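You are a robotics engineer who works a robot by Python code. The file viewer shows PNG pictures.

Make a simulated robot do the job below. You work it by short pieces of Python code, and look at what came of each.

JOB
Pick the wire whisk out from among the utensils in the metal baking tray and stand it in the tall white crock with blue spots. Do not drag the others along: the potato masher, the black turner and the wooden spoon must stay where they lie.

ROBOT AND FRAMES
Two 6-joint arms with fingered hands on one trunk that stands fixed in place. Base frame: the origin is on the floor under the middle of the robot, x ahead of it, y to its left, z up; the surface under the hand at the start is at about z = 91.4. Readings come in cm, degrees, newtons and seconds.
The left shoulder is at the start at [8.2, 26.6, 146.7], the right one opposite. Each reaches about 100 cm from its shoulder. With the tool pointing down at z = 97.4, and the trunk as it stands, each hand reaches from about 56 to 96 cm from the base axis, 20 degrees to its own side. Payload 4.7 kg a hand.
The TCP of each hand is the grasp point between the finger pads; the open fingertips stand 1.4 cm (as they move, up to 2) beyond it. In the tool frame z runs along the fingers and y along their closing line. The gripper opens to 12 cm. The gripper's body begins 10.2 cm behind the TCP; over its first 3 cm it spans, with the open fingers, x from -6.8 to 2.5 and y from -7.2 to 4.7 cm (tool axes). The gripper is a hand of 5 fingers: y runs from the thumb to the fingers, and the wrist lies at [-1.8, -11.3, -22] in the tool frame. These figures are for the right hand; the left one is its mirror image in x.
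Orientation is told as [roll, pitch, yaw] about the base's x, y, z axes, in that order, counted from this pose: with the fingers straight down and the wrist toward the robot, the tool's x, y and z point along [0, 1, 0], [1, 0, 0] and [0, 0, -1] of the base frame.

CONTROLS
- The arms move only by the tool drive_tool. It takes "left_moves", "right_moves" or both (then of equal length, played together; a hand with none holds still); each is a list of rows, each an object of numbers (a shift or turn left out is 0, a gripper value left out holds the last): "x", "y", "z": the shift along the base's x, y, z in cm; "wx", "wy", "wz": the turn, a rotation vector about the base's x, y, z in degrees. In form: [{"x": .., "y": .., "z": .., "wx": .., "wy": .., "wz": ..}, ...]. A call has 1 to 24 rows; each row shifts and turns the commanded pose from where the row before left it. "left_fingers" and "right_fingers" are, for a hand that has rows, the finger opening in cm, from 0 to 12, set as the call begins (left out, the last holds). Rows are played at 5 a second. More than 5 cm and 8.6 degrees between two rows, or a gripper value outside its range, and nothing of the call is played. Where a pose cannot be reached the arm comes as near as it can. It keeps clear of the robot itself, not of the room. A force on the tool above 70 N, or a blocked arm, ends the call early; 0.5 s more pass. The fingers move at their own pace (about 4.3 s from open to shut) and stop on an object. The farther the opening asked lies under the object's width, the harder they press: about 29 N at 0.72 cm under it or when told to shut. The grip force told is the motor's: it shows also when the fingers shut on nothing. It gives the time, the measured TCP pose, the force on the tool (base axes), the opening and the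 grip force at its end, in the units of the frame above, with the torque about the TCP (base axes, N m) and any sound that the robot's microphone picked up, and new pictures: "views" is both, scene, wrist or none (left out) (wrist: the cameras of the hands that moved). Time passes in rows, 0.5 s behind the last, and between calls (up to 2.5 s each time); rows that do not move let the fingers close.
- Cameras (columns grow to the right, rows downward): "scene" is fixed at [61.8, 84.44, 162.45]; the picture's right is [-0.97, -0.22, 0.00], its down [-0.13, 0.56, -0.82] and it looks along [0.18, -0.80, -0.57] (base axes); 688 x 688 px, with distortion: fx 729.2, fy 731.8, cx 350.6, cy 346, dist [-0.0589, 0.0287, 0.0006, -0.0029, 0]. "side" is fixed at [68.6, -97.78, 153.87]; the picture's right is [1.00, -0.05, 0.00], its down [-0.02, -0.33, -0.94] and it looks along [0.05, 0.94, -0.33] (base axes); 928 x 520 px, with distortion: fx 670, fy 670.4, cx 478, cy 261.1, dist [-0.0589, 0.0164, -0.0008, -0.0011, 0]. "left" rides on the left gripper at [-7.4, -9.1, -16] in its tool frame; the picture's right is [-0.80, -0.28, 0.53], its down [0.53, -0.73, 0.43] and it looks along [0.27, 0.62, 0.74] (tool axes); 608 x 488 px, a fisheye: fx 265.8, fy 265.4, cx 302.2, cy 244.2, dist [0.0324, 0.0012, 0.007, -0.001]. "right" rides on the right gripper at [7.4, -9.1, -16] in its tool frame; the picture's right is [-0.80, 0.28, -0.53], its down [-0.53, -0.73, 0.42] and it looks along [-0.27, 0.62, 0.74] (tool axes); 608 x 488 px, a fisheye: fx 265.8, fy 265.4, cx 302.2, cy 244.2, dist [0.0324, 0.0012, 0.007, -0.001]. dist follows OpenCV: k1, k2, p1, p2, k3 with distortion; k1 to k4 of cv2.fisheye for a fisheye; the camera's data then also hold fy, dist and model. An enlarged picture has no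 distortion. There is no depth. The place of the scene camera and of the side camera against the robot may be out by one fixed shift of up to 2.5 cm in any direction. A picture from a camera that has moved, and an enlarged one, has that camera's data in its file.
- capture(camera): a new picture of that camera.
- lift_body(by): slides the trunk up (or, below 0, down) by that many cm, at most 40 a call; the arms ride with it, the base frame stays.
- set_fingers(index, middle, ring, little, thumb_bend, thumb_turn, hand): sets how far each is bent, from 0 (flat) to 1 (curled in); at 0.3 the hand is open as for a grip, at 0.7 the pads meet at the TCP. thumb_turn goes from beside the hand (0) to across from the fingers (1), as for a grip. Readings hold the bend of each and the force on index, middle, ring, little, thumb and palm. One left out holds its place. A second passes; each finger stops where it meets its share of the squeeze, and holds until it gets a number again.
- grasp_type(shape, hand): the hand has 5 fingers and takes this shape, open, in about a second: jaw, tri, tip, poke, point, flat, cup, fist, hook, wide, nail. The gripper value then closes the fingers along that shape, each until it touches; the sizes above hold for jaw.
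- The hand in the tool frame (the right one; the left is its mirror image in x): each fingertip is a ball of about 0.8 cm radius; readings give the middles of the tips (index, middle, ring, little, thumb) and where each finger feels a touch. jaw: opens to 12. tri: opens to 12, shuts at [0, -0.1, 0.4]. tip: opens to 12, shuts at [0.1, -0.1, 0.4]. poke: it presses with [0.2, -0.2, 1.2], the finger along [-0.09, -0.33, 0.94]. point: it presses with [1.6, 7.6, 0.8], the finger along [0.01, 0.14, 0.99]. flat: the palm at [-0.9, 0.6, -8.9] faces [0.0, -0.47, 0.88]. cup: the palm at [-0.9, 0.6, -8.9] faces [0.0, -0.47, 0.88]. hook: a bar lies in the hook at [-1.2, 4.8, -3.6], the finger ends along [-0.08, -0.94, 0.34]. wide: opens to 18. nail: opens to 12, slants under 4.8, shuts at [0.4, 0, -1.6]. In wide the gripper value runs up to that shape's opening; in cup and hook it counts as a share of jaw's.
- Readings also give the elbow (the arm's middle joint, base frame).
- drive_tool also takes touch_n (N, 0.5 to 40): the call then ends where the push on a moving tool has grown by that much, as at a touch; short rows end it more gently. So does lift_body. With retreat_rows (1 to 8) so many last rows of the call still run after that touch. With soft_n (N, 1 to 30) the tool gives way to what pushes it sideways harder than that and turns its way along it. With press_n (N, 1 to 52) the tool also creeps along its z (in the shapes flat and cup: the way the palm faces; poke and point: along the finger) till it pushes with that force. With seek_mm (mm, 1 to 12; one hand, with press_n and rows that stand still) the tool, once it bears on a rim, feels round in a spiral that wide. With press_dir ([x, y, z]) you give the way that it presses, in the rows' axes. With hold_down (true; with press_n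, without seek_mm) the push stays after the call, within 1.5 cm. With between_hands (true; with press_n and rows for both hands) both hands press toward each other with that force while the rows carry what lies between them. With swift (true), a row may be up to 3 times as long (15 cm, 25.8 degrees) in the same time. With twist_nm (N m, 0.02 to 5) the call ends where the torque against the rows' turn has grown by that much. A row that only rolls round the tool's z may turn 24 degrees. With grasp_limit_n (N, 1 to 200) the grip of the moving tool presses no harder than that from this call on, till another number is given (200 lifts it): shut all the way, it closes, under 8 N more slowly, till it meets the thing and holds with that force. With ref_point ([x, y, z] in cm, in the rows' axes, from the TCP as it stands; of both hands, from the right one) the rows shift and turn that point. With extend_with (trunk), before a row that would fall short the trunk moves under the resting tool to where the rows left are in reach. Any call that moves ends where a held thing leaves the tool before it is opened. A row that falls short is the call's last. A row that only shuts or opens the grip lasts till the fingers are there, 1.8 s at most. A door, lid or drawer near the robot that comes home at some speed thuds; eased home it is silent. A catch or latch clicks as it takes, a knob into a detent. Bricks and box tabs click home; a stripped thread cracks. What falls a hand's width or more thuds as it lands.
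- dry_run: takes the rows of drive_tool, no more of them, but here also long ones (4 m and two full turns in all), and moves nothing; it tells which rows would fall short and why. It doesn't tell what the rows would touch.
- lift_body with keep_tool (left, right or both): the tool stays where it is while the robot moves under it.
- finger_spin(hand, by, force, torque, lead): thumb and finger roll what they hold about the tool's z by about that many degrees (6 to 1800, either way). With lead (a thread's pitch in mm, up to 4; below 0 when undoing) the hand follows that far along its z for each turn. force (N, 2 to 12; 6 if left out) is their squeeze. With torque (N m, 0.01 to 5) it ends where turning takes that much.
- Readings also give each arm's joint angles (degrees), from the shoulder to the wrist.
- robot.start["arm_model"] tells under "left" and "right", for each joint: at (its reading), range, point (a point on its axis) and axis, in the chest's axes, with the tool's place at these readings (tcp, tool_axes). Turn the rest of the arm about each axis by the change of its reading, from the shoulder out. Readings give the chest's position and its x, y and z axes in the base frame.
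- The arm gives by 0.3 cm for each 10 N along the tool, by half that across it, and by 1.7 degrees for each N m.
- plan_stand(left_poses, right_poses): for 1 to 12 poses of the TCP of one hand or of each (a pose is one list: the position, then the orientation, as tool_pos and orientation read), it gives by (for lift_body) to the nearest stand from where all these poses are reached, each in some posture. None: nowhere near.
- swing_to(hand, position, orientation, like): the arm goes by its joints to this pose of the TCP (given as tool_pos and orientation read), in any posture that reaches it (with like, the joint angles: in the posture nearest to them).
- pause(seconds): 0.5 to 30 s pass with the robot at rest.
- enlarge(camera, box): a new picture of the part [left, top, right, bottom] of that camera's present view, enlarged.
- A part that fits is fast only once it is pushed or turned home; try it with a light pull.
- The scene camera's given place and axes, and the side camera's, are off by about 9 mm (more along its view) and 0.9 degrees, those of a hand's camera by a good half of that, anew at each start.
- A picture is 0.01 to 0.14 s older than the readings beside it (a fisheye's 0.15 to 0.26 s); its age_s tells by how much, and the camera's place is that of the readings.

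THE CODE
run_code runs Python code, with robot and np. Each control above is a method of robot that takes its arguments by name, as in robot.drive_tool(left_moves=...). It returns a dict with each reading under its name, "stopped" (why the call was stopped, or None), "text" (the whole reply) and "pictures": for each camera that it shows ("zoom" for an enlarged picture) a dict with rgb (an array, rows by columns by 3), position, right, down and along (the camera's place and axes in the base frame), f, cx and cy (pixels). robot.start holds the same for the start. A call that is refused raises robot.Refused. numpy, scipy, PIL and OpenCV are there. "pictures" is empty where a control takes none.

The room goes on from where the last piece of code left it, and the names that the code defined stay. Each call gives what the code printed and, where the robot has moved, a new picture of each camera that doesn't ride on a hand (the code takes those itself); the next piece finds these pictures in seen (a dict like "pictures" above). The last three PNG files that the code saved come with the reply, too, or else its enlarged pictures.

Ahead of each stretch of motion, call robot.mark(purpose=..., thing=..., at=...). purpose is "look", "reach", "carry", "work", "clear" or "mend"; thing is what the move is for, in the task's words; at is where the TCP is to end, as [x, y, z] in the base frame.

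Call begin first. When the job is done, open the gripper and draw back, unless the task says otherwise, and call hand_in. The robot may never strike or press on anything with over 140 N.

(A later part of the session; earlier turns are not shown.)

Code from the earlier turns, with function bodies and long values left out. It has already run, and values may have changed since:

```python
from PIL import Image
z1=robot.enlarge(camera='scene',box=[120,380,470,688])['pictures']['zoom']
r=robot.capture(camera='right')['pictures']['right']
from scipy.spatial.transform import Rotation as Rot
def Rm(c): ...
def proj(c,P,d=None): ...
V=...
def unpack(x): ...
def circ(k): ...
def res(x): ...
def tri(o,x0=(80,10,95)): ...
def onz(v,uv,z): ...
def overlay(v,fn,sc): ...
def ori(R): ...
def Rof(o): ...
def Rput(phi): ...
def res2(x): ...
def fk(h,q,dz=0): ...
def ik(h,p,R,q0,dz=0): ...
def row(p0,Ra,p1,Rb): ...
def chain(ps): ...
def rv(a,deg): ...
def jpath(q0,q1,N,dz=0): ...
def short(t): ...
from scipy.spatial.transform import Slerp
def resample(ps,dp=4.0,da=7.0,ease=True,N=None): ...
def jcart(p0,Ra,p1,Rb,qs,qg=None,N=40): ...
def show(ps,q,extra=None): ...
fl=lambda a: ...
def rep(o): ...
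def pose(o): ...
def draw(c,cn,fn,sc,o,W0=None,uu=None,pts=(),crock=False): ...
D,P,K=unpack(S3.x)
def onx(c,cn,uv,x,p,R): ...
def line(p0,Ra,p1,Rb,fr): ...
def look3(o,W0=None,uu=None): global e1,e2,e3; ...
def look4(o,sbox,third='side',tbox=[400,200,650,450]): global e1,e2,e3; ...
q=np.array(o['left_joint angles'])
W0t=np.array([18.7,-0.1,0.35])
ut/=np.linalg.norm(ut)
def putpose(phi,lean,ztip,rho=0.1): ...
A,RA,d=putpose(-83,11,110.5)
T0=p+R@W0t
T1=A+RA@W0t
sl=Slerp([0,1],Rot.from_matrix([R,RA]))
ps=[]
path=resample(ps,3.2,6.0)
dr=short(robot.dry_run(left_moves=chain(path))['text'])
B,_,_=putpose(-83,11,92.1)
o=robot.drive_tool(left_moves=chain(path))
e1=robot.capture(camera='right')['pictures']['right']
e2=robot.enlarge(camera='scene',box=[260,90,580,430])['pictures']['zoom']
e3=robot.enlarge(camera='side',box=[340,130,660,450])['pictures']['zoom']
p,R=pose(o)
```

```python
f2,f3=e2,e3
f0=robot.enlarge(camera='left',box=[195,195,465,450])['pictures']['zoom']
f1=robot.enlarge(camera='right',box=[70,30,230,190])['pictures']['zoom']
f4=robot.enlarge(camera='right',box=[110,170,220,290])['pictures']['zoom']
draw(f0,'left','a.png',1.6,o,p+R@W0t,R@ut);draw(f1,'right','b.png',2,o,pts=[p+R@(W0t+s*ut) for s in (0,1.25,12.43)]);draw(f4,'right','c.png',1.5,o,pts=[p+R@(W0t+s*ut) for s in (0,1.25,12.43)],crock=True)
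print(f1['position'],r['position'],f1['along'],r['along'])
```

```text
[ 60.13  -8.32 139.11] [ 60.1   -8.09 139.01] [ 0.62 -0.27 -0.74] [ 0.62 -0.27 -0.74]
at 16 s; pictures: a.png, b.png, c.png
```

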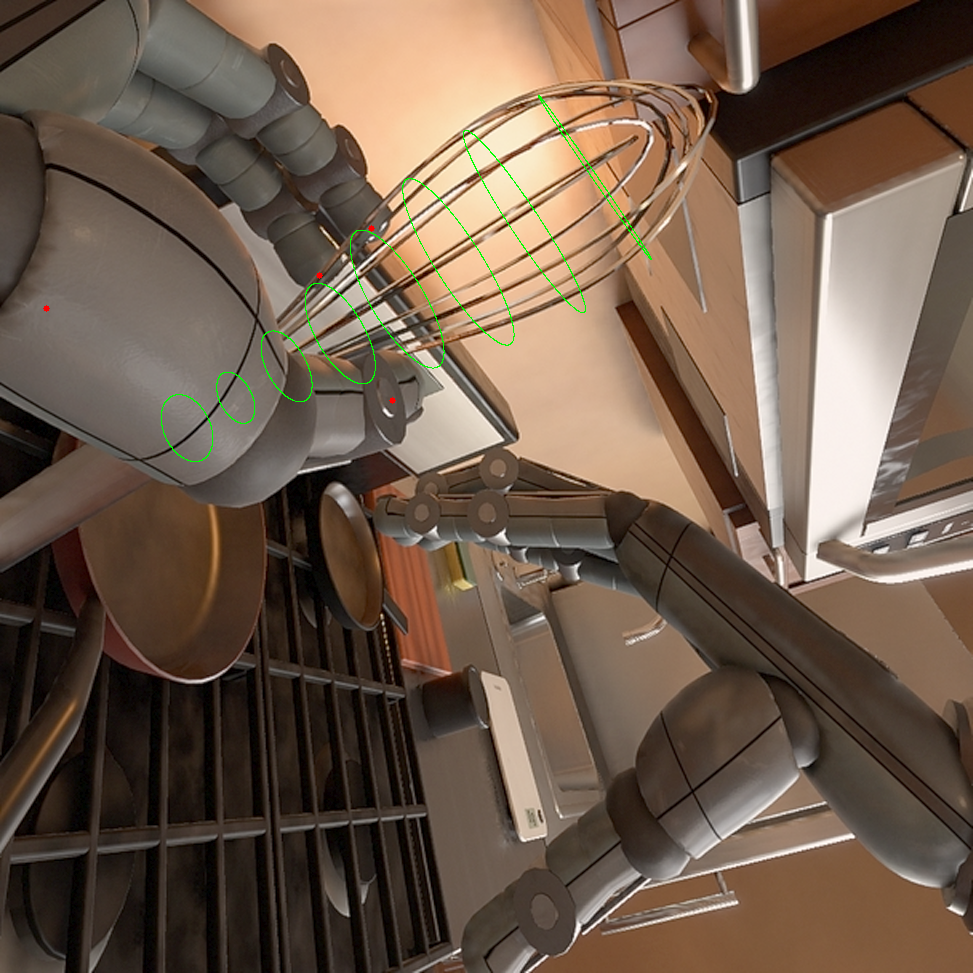

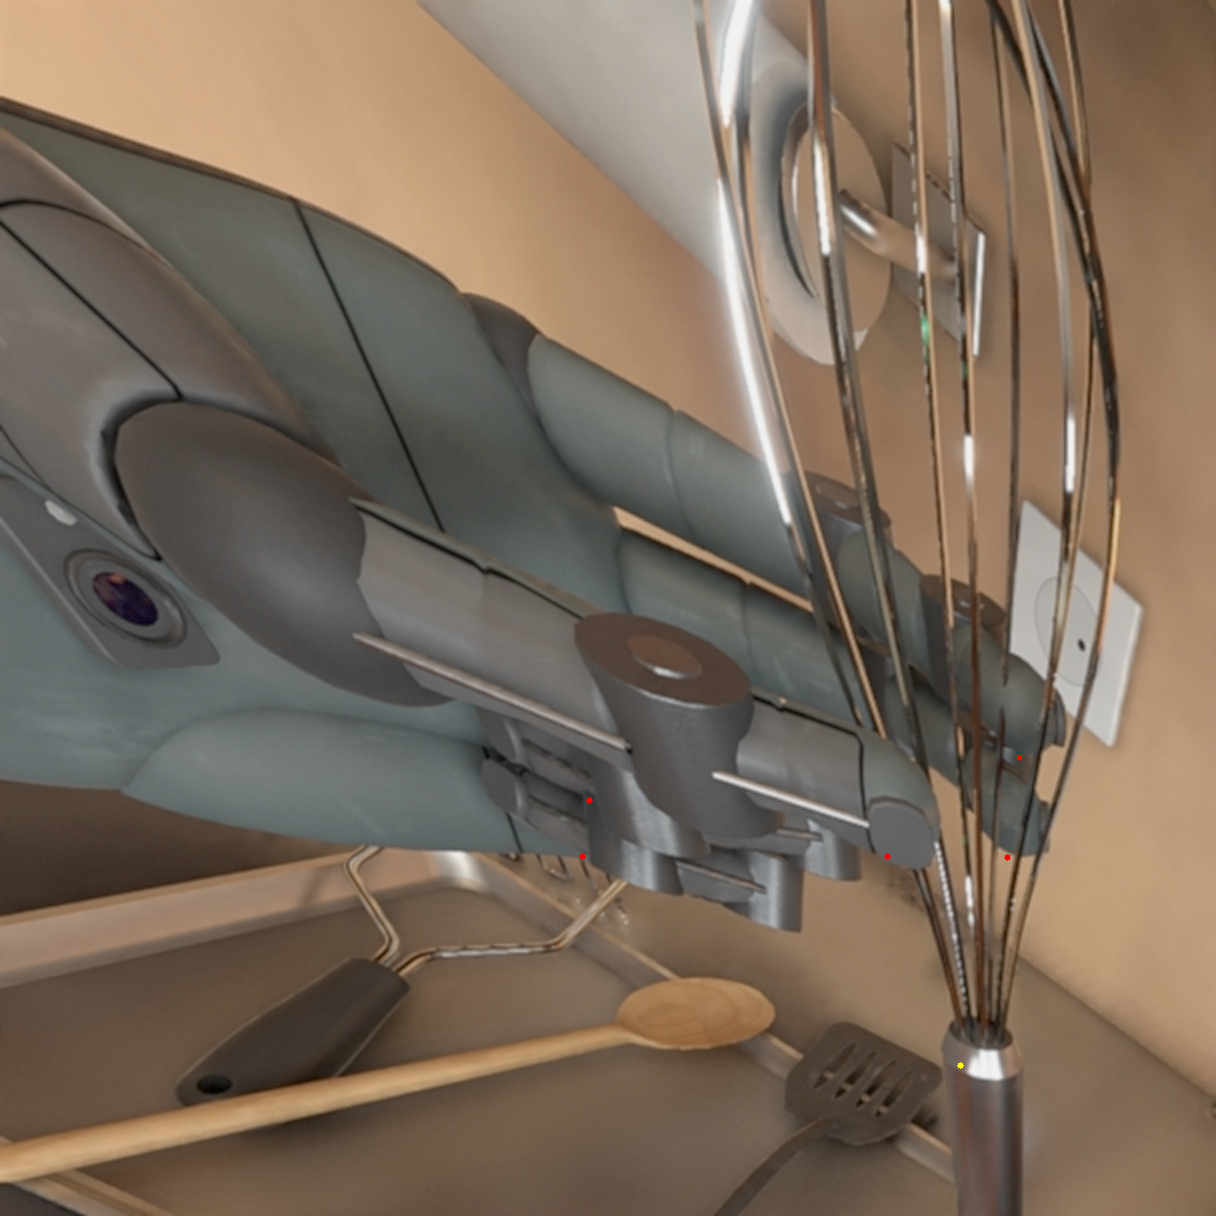

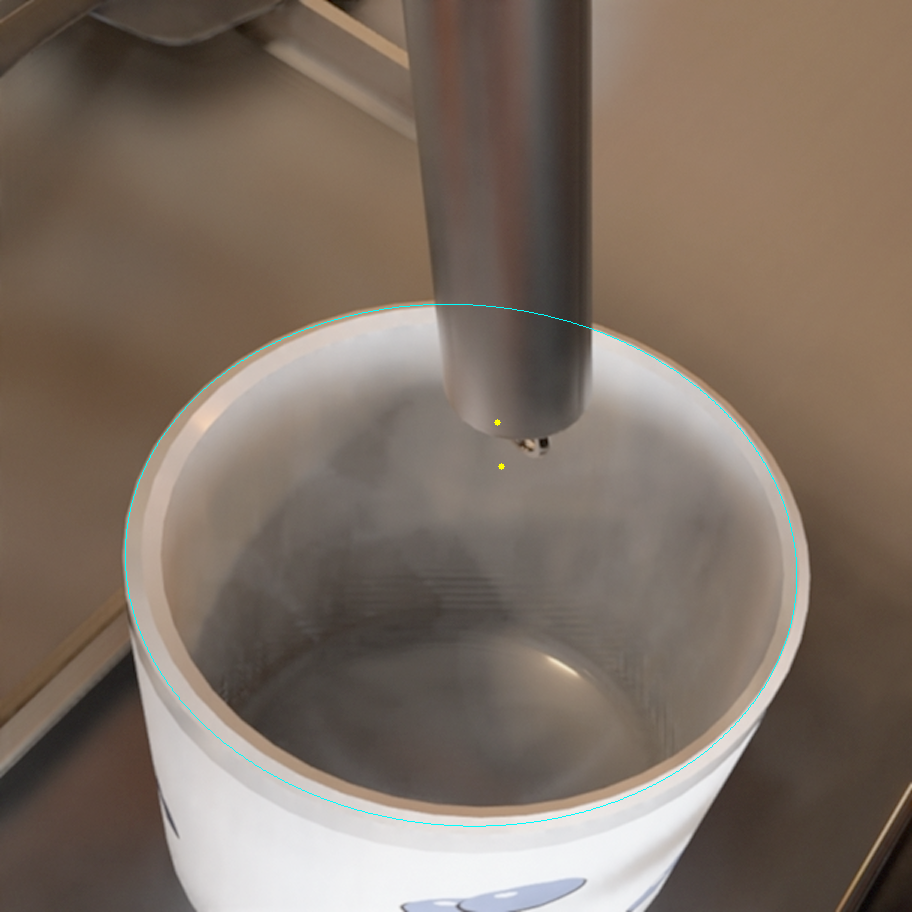

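```python
rr=[robot.capture(camera='right')['pictures']['right']['position'] for _ in range(1)];print(rr)
def fixr(c):
    c=dict(c)
    for k in ('position','right','down','along'): c[k]=r[k]
    return c
V.update({'f1':(fixr(f1),'right',2),'f2':(f2,'scene',1.5),'f3':(f3,'side',1.5),'f4':(fixr(f4),'right',1.5)})
rimf=np.array([onz('f4',uv,K[2]) for uv in [(123,555),(200,390),(430,301),(700,378),(810,570),(700,760),(480,825),(230,745)]]);print(np.linalg.norm(rimf[:,:2]-K[:2],axis=1))
rimi=np.array([onz('f4',uv,K[2]-.2) for uv in [(162,555),(222,422),(783,570),(690,410)]]);print(np.linalg.norm(rimi[:,:2]-K[:2],axis=1))
for nm,ob,pred in [('ring',{'f2':(477,620),'f3':(652,447),'f4':(532,452)},p+R@W0t),
 ('rear',{'f2':(478,598),'f3':(652,427),'f4':(517,395)},p+R@(W0t+1.25*ut)),
 ('top',{'f2':(455,25),'f3':(659,0)},p+R@(W0t+28.9*ut)),
 ('thumbIP',{'f1':(665,657),'f2':(554,274)},p),
 ('idxDIP',{'f1':(968,602),'f2':(372,243)},p),
 ('idxPIP',{'f1':(838,494),'f2':(345,279)},p),
 ('idxtip',{'f1':(1018,712),'f2':(404,246),'f3':(699,146)},p+R@o['left_fingertips'][0]),
 ('midtip',{'f1':(1010,818),'f2':(415,291),'f3':(692,179)},p+R@o['left_fingertips'][1]),
 ('thumbtip',{'f1':(885,805),'f2':(525,268)},p+R@o['left_fingertips'][4])]:
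    x,e=tri(ob,pred);print(nm,x,'d',x-pred,'tool',R.T@(x-p),np.abs(e).max().round(2))
off=np.array([0,-0.3,0.6])
for nm,uv,x in [('ringPIP bottom',(835,868),4.2),('littlePIP bottom',(775,920),5.9),('littleDIP',(640,875),5.6)]:
    print(nm,onx(fixr(f1),'right',np.array(uv)/2,x,p+off,R))
```

```text
[array([ 60.13,  -8.32, 139.11])]
[5.71 5.65 5.55 5.55 5.59 5.5  5.54 5.64]
[5.19 5.1  5.1  4.91]
ring [ 74.6   -1.94 111.34] d [-0.05 -0.22  0.92] tool [17.83 -0.22  0.71] 0.15
rear [ 74.62  -1.53 112.67] d [-0.07 -0.06  1.02] tool [16.45 -0.22  0.53] 0.14
top [ 75.91   2.28 139.34] d [ 0.38 -1.5   0.56] tool [-10.51   0.15   1.26] 0.11
thumbIP [ 71.35   3.81 130.55] d [-3.93  2.06  1.76] tool [-1.95 -3.74 -2.22] 0.06
idxDIP [ 78.61   3.82 131.25] d [3.33 2.07 2.46] tool [-2.87  3.42 -1.22] 0.14
idxPIP [ 79.     6.98 131.  ] d [3.72 5.23 2.21] tool [-3.16  4.19 -4.3 ] 0.18
idxtip [ 77.97   2.05 130.4 ] d [-0.18  0.28  0.7 ] tool [-1.72  2.62  0.29] 0.38
midtip [ 77.52   1.69 128.38] d [-0.06  0.24  0.74] tool [0.34 2.23 0.27] 0.34
thumbtip [ 72.83   1.43 129.76] d [-0.12  0.21  0.82] tool [-0.83 -2.52  0.16] 0.07
ringPIP bottom [ 4.2   2.25 -4.88]
littlePIP bottom [ 5.9   1.28 -6.2 ]
littleDIP [ 5.6   0.22 -8.6 ]
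at 16 s; pictures: none, as the robot has not moved
```

```python
for zz in (91.8,92.3,93,94):
    bb=np.array([onz('f4',uv,zz) for uv in [(262,705),(300,672),(400,642),(480,638),(560,665),(620,730)]]);print(zz,np.linalg.norm(bb[:,:2]-K[:2],axis=1))
robot.mark(purpose='carry',thing='wire whisk',at=fl(p+[0.1,0.2,-19.2]))
o=robot.drive_tool(left_moves=line(p,R,p+[0.1,0.2,-16.5],R,[.7,1.5,2.1,2.3,2.3,2.2,1.9,1.5,1.0,.6,.4]));rep(o)
p,R=pose(o)
g1=robot.enlarge(camera='right',box=[85,160,225,300])['pictures']['zoom']
g2=robot.enlarge(camera='scene',box=[320,200,500,400])['pictures']['zoom']
g3=robot.enlarge(camera='side',box=[400,265,570,375])['pictures']['zoom']
draw(fixr(g1),'right','a.png',1.7,o,crock=True);draw(g2,'scene','b.png',1.2,o,crock=True);draw(g3,'side','c.png',1.2,o,crock=True)
```

```text
91.8 [4.91 4.95 4.72 4.79 4.78 4.61]
92.3 [4.79 4.8  4.52 4.57 4.57 4.47]
93 [4.63 4.58 4.23 4.27 4.29 4.27]
94 [4.42 4.3  3.83 3.83 3.88 4.01]
stopped: None
t: 18.9
left_tool_pos: [75.43, 1.86, 112.42]
left_orientation: [-99.2, 3.0, 6.7]
left_wrist_force: [-1.2, -0.8, -1.2]
left_wrist_torque: [-0.01, -0.02, 0.0]
left_grip_width: 3.1
left_finger_force: 23.6
left_shape: tri
left_bend: [0.58, 0.61, 1.0, 1.0, 0.6, 1.0]
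left_finger forces: [10.0, 12.6, 0.0, 0.0, 22.6, 0.1]
left_fingertips: [[-0.99, 2.8, 0.48], [1.11, 2.3, 0.39], [3.04, -0.51, -7.74], [4.45, -0.7, -8.36], [0.01, -2.38, 0.25]]
left_touch: [[-1.12, 2.11, 0.53], [0.99, 1.8, 0.53], -, -, [-0.13, -1.72, 0.31]]
left_joint angles: [25.3, 0.9, 0.0, 69.9, 96.5, -38.5, 7.0]
left_elbow: [28.26, 25.76, 108.75]
left joints allow a turn about the tool's z of: [50.0, -120.0]
trunk travel left (down, up): [-94.0, 0.0]
chest position: [0.63, 0.0, 146.37]
chest axes: [[1.0, 0.0, -0.0046], [0.0, 1.0, 0.0], [0.0046, 0.0, 1.0]]
at 19 s; pictures: scene, side, a.png, b.png, c.png
```

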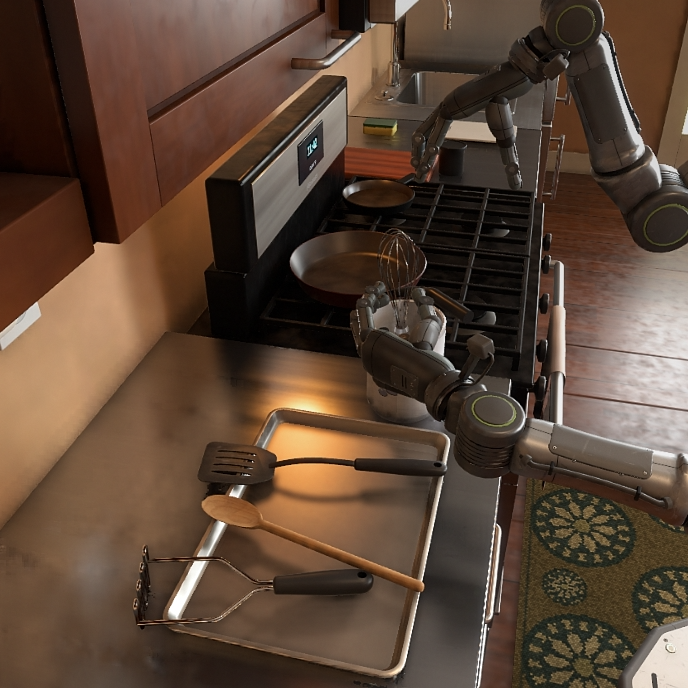

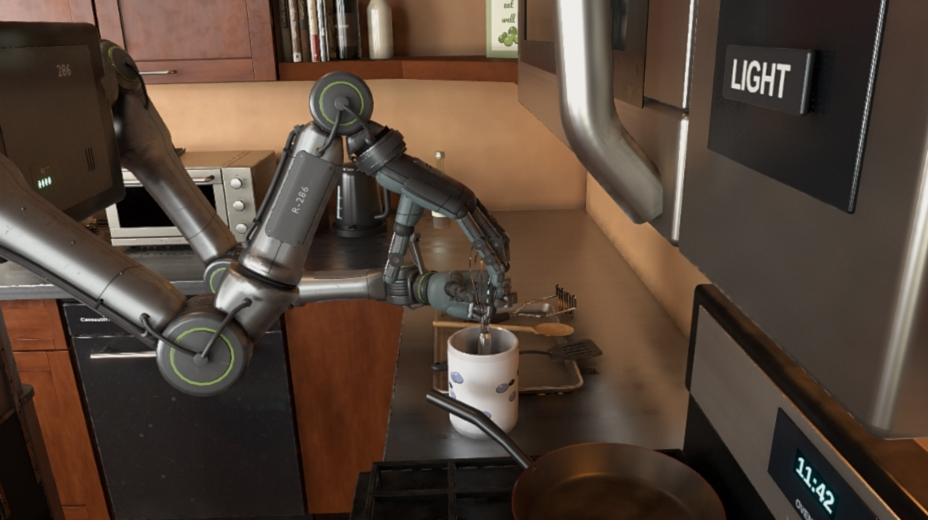

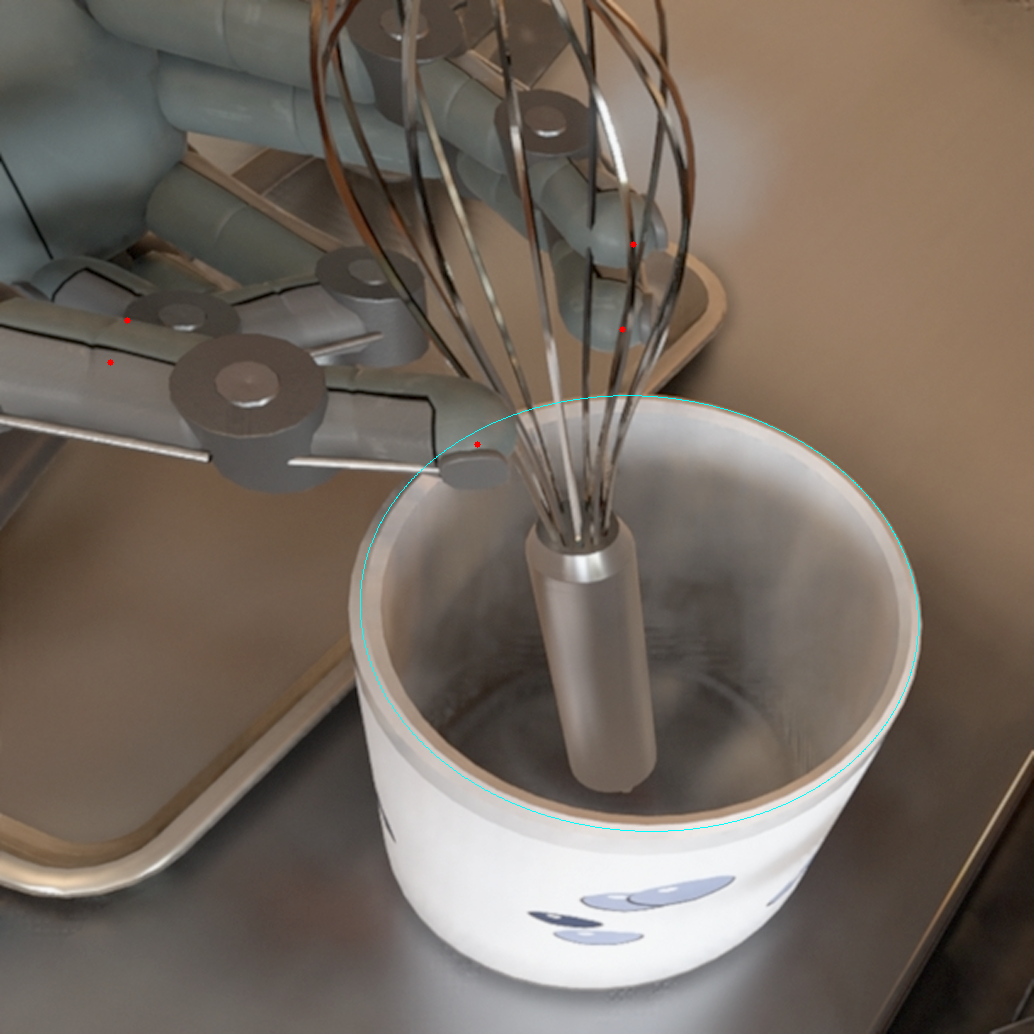

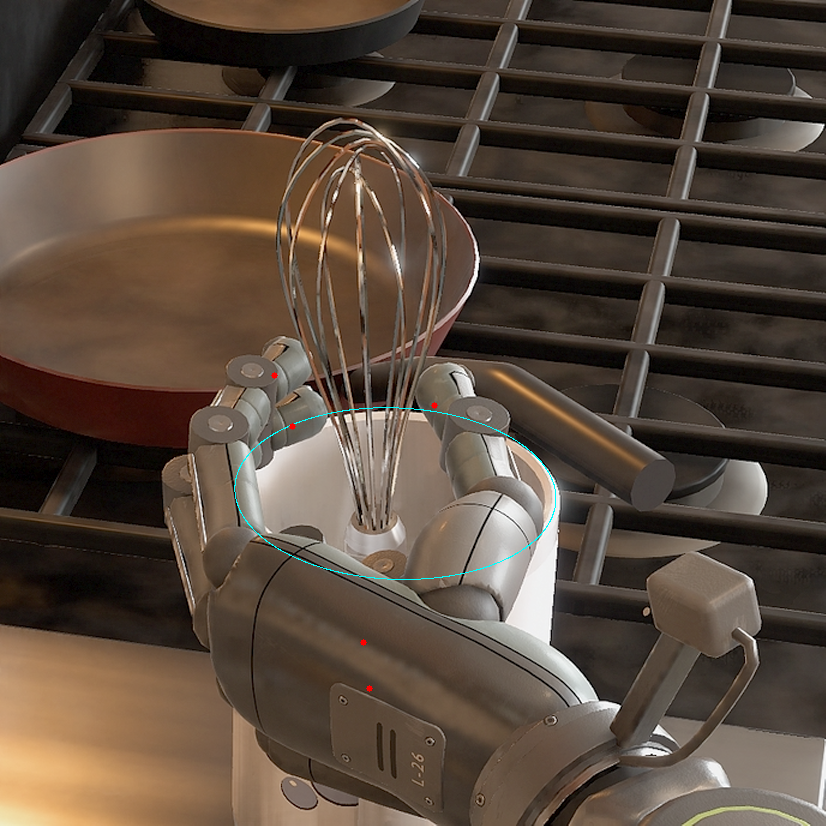

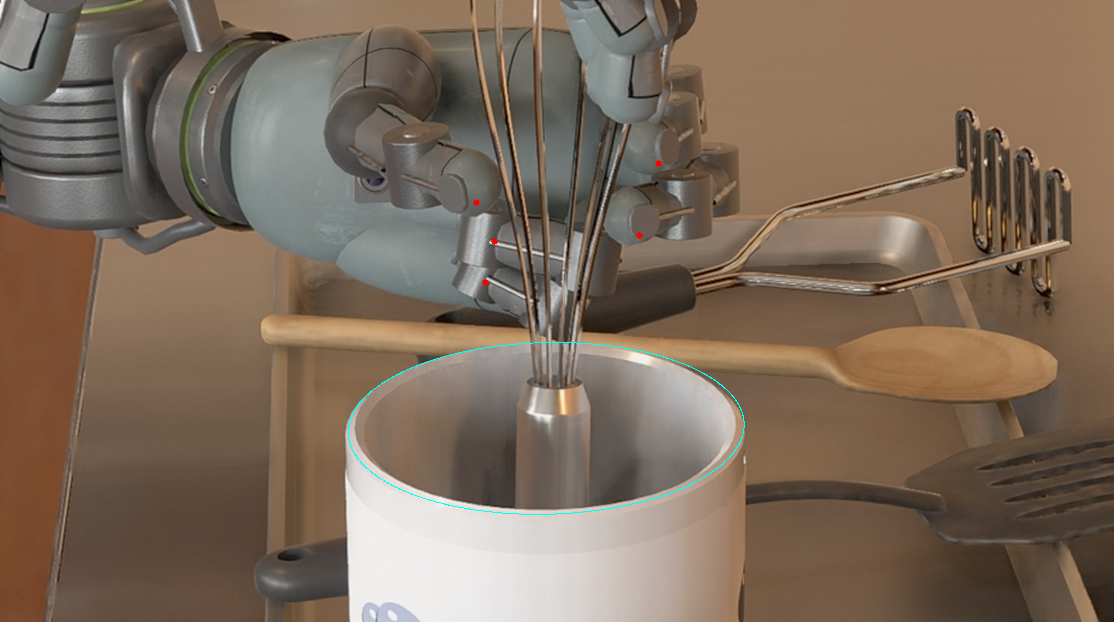

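```python
V.update({'g1':(fixr(g1),'right',1.7),'g2':(g2,'scene',1.2),'g3':(g3,'side',1.2)})
for nm,ob in [('collar',{'g1':(578,530),'g2':(375,520),'g3':(554,383)}),('ringPIPtop',{'g1':(368,272),'g2':(300,538)}),('ringDIPtop',{'g1':(183,316),'g2':(383,565)}),
 ('midtip',{'g1':(608,312),'g2':(303,407),'g3':(632,214)}),('thumbIPtop',{'g1':(247,384),'g2':(479,414),'g3':(417,132)}),('idxDIPtop',{'g1':(545,122),'g2':(253,371)})]:
    x,e=tri(ob,p);print(nm,x,'rho',np.linalg.norm(x[:2]-K[:2]).round(2),np.abs(e).max().round(2))
```

```text
collar [ 75.08   0.48 107.3 ] rho 2.36 0.07
ringPIPtop [ 76.52   6.1  109.96] rho 8.15 0.03
ringDIPtop [ 73.6    7.32 110.15] rho 9.24 0.02
midtip [ 77.44   1.67 112.  ] rho 4.43 0.11
thumbIPtop [ 71.38   3.88 113.88] rho 6.65 0.17
idxDIPtop [ 78.61   4.03 114.71] rho 7.04 0.07
at 19 s; pictures: none, as the robot has not moved
```

```python
rows=[{'z':-z,'y':0.1*z} for z in [.4,.5,.45,.3,.25,.2]+[.13]*10]
print(sum(x['z'] for x in rows))
robot.mark(purpose='carry',thing='wire whisk',at=fl(p+[0,0.3,-3.0]))
o=robot.drive_tool(left_moves=rows,touch_n=2.5);rep(o)
p,R=pose(o)
def look5(o):
    global g1,g2,g3
    g1=robot.enlarge(camera='right',box=[85,160,225,300])['pictures']['zoom']
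    g2=robot.enlarge(camera='scene',box=[320,200,500,400])['pictures']['zoom']
    g3=robot.enlarge(camera='side',box=[400,265,570,375])['pictures']['zoom']
    V.update({'g1':(fixr(g1),'right',1.7),'g2':(g2,'scene',1.2),'g3':(g3,'side',1.2)})
    draw(fixr(g1),'right','a.png',1.7,o,crock=True);draw(g2,'scene','b.png',1.2,o,crock=True);draw(g3,'side','c.png',1.2,o,crock=True)
look5(o)
```

```text
-3.4
stopped: stopped in row 11 (left hand): the force on the tool changed by as much as was asked; the commanded pose now lies on the row's line, as far along as the tool got
t: 21.6
left_tool_pos: [75.51, 2.11, 109.98]
left_orientation: [-99.2, 3.0, 6.7]
left_wrist_force: [0.0, -0.3, -1.3]
left_wrist_torque: [0.01, 0.01, 0.04]
left_grip_width: 3.1
left_finger_force: 23.4
left_shape: tri
left_bend: [0.58, 0.61, 1.0, 1.0, 0.6, 1.0]
left_finger forces: [10.2, 12.2, 0.0, 0.0, 22.7, 0.1]
left_fingertips: [[-0.99, 2.8, 0.48], [1.01, 2.32, 0.41], [3.04, -0.51, -7.74], [4.45, -0.7, -8.36], [-0.14, -2.43, 0.29]]
left_touch: [[-1.05, 2.13, 0.59], [0.89, 1.7, 0.54], -, -, [-0.25, -1.8, 0.31]]
left_joint angles: [25.7, 1.1, 0.0, 65.2, 102.0, -39.2, 0.3]
left_elbow: [28.75, 25.88, 109.07]
left joints allow a turn about the tool's z of: [40.0, -120.0]
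trunk travel left (down, up): [-94.0, 0.0]
chest position: [0.65, -0.01, 146.37]
chest axes: [[1.0, 0.0, -0.0048], [0.0, 1.0, 0.0], [0.0048, 0.0, 1.0]]
stopped in row 11 (left hand): the force on the tool changed by as much as was asked; the commanded pose now lies on the row's line, as far along as the tool got
at 22 s; pictures: scene, side, a.png, b.png, c.png
```

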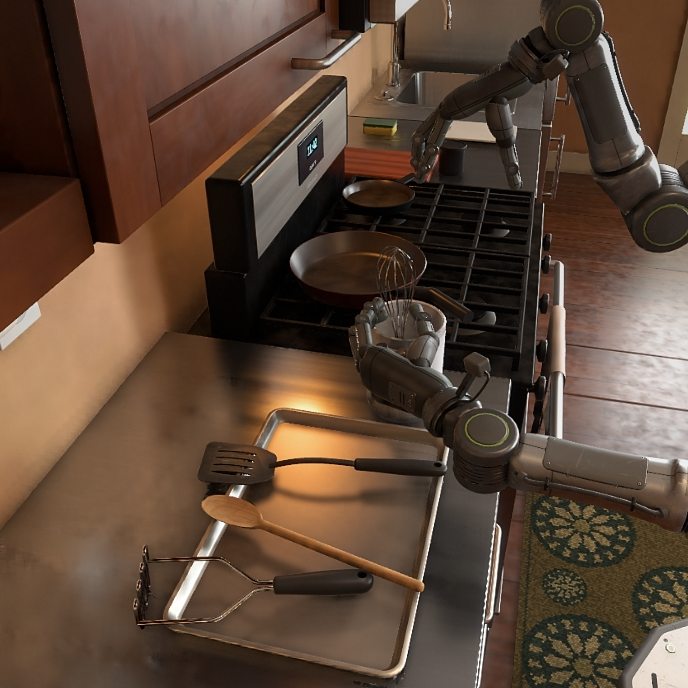

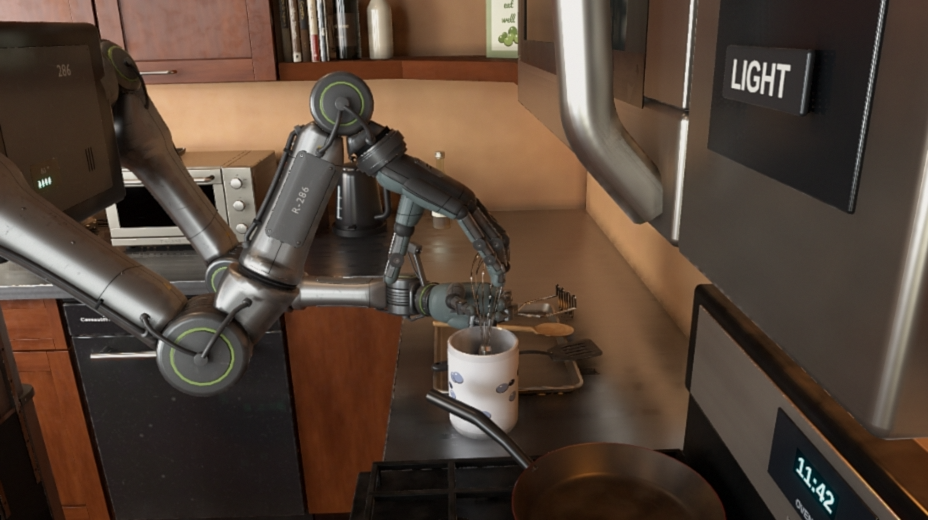

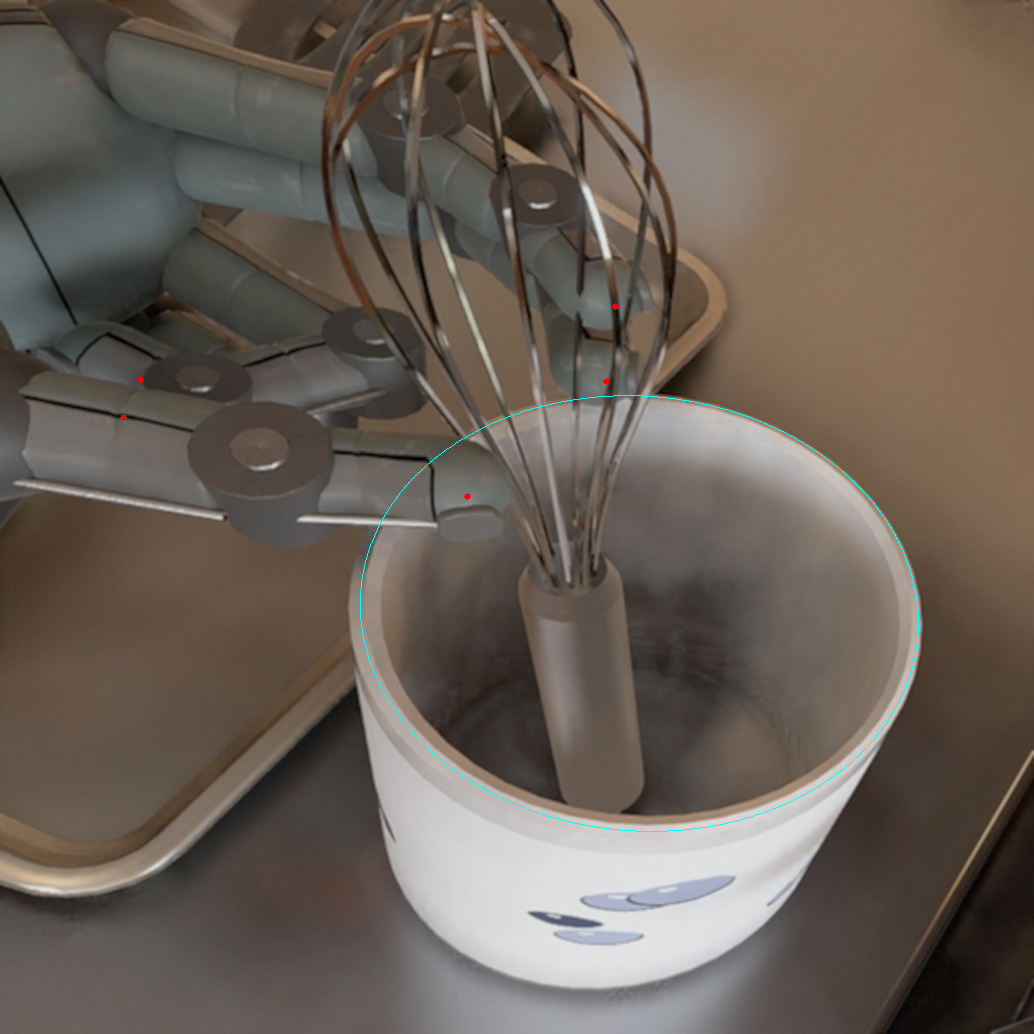

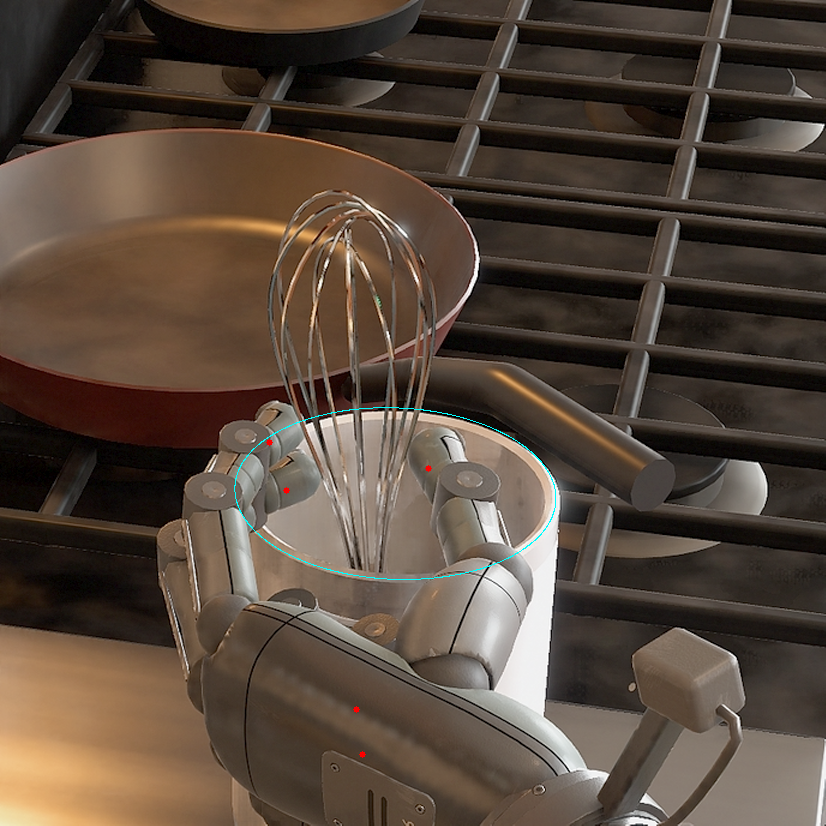

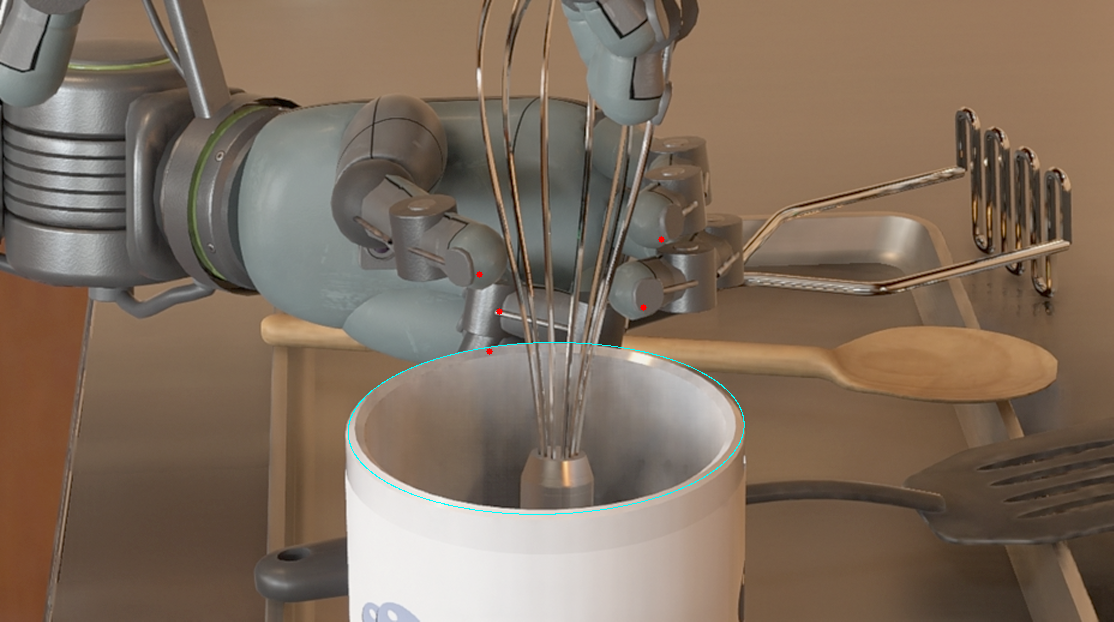

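```python
END=p+[-5,17,14]
robot.mark(purpose='clear',thing='wire whisk',at=fl(END))
o=robot.drive_tool(left_moves=[{'x':0}],left_fingers=7.0);rep(o)
look5(o)
```

```text
stopped: None
t: 23.6
left_tool_pos: [75.35, 2.1, 109.93]
left_orientation: [-99.2, 3.0, 6.7]
left_wrist_force: [0.1, 0.2, -0.1]
left_mean force: [-0.11, -0.02, -0.15]
left_wrist_torque: [-0.01, 0.02, 0.0]
left_grip_width: 7.0
left_finger_force: 0.2
left_shape: tri
left_bend: [0.46, 0.47, 0.95, 0.96, 0.47, 0.99]
left_finger forces: [0.0, 0.0, 0.0, 0.0, 0.0, 0.0]
left_fingertips: [[-1.15, 4.41, 0.43], [1.05, 4.28, 0.46], [3.05, -0.79, -6.56], [4.34, -0.81, -7.38], [0.04, -4.38, 0.42]]
left_joint angles: [25.6, 1.0, 0.0, 65.1, 102.1, -39.2, 0.1]
left_elbow: [28.73, 25.83, 109.16]
left joints allow a turn about the tool's z of: [40.0, -120.0]
trunk travel left (down, up): [-94.0, 0.0]
chest position: [0.62, 0.0, 146.37]
chest axes: [[1.0, 0.0, -0.0046], [0.0, 1.0, -0.0001], [0.0046, 0.0001, 1.0]]
at 24 s; pictures: scene, side, a.png, b.png, c.png
```

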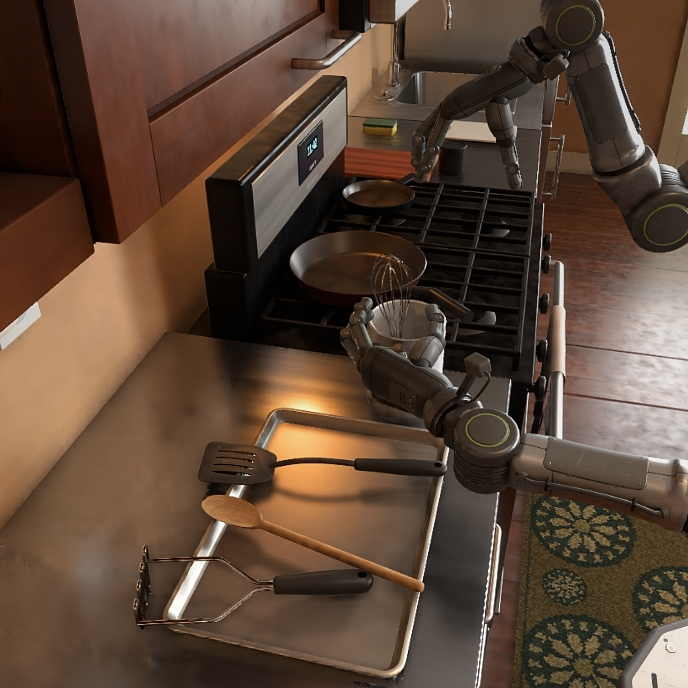

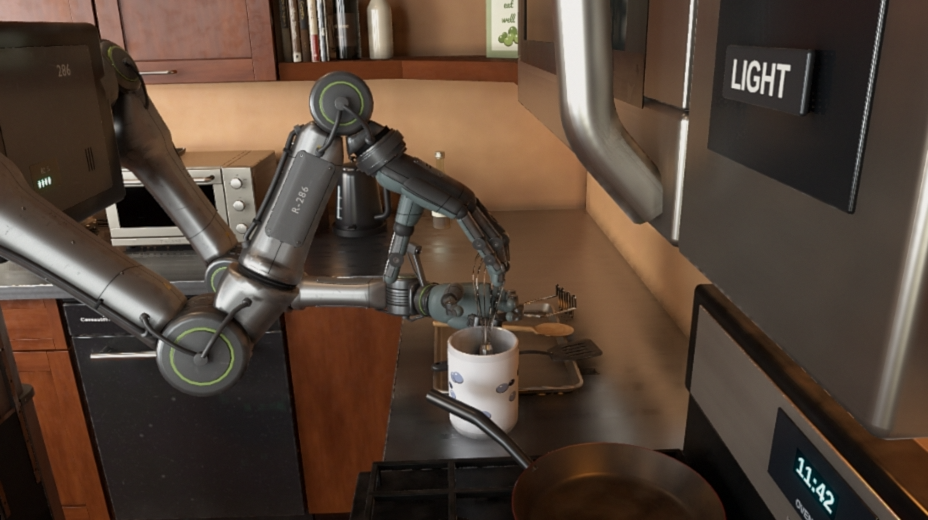

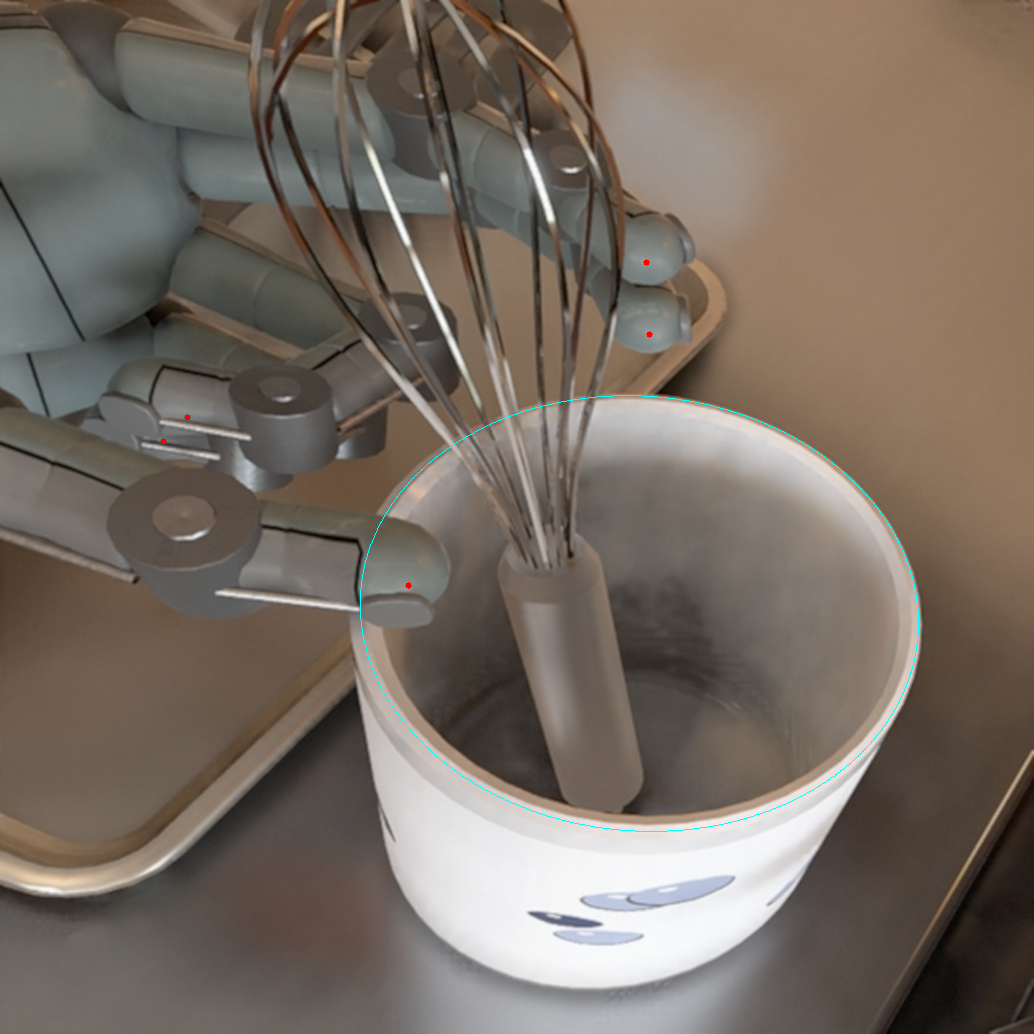

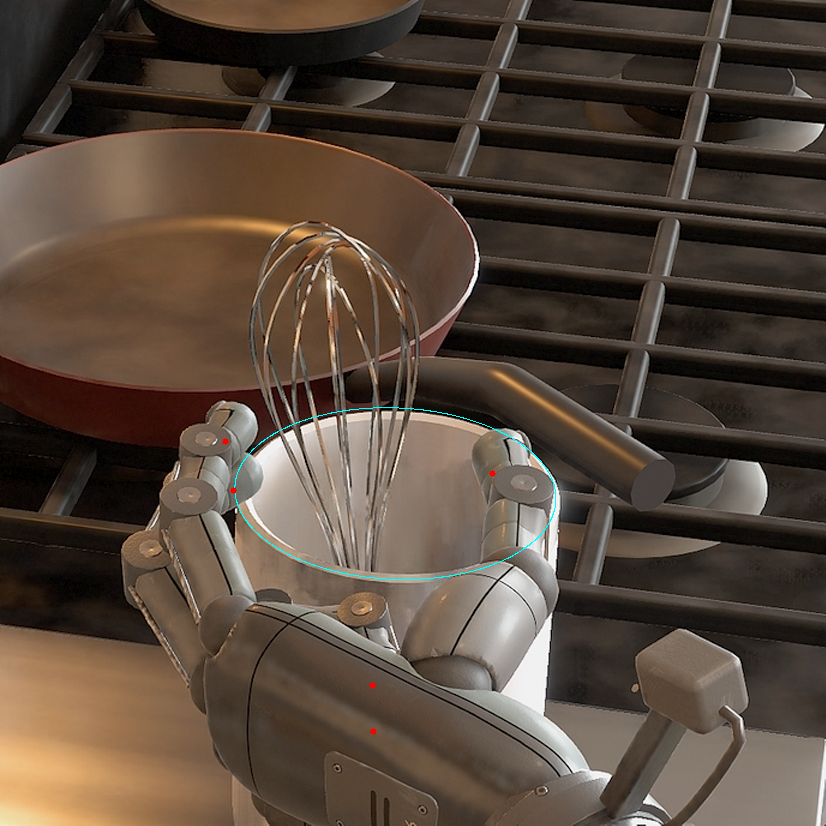

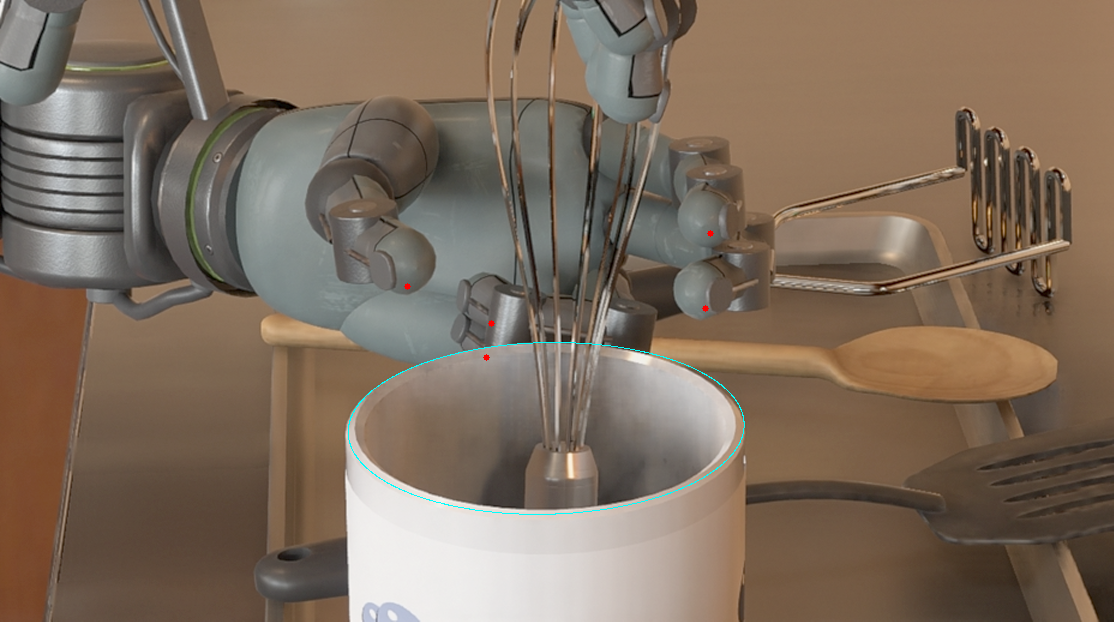

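```python
steps=[(0.05,0.8,0.1),(0.1,1.6,0.2),(0.1,2.4,0.4),(0,2.9,0.8),(-0.3,3.0,1.6),(-1.0,2.5,2.6),(-1.3,1.8,3.0),(-1.3,1.1,2.7),(-0.9,0.6,1.8),(-0.45,0.3,0.8)]
rows=[dict(zip('xyz',s)) for s in steps]
dr=short(robot.dry_run(left_moves=rows)['text']);print(dr,np.sum(steps,0));assert dr.startswith('every')
robot.mark(purpose='clear',thing='wire whisk',at=fl(END))
o=robot.drive_tool(left_moves=rows,left_fingers=12);rep(o)
k1=robot.enlarge(camera='scene',box=[120,380,470,688])['pictures']['zoom']
k2=robot.enlarge(camera='right',box=[0,80,220,320])['pictures']['zoom']
k3=robot.enlarge(camera='side',box=[380,230,620,450])['pictures']['zoom']
Image.fromarray(((k1['rgb'].astype(float)+z1['rgb'])/2).astype(np.uint8)).save('a.png');Image.fromarray(k2['rgb']).resize((1000,1000)).save('b.png');Image.fromarray(k3['rgb']).save('c.png')
```

```text
every row is in reach [-5. 17. 14.]
stopped: None
t: 26.5
left_tool_pos: [70.37, 19.13, 123.99]
left_orientation: [-99.2, 3.0, 6.7]
left_wrist_force: [-0.4, -0.2, -0.6]
left_wrist_torque: [0.0, -0.03, -0.01]
left_grip_width: 11.56
left_finger_force: 0.1
left_shape: tri
left_bend: [0.3, 0.3, 0.95, 0.96, 0.32, 0.97]
left_finger forces: [0.0, 0.1, 0.0, 0.0, 0.0, 0.0]
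left_fingertips: [[-0.99, 6.67, 0.45], [0.98, 6.76, 0.51], [3.05, -0.79, -6.56], [4.24, -0.97, -7.36], [0.0, -6.87, 0.21]]
left_joint angles: [18.9, 22.2, 0.0, 94.4, 95.5, -40.2, 35.6]
left_elbow: [24.28, 41.96, 110.17]
left joints allow a turn about the tool's z of: [110.0, -130.0]
trunk travel left (down, up): [-94.0, 0.0]
chest position: [0.57, 0.17, 146.26]
chest axes: [[1.0, 0.0, -0.0044], [0.0, 1.0, -0.0009], [0.0044, 0.0009, 1.0]]
at 27 s; pictures: scene, side, a.png, b.png, c.png
```

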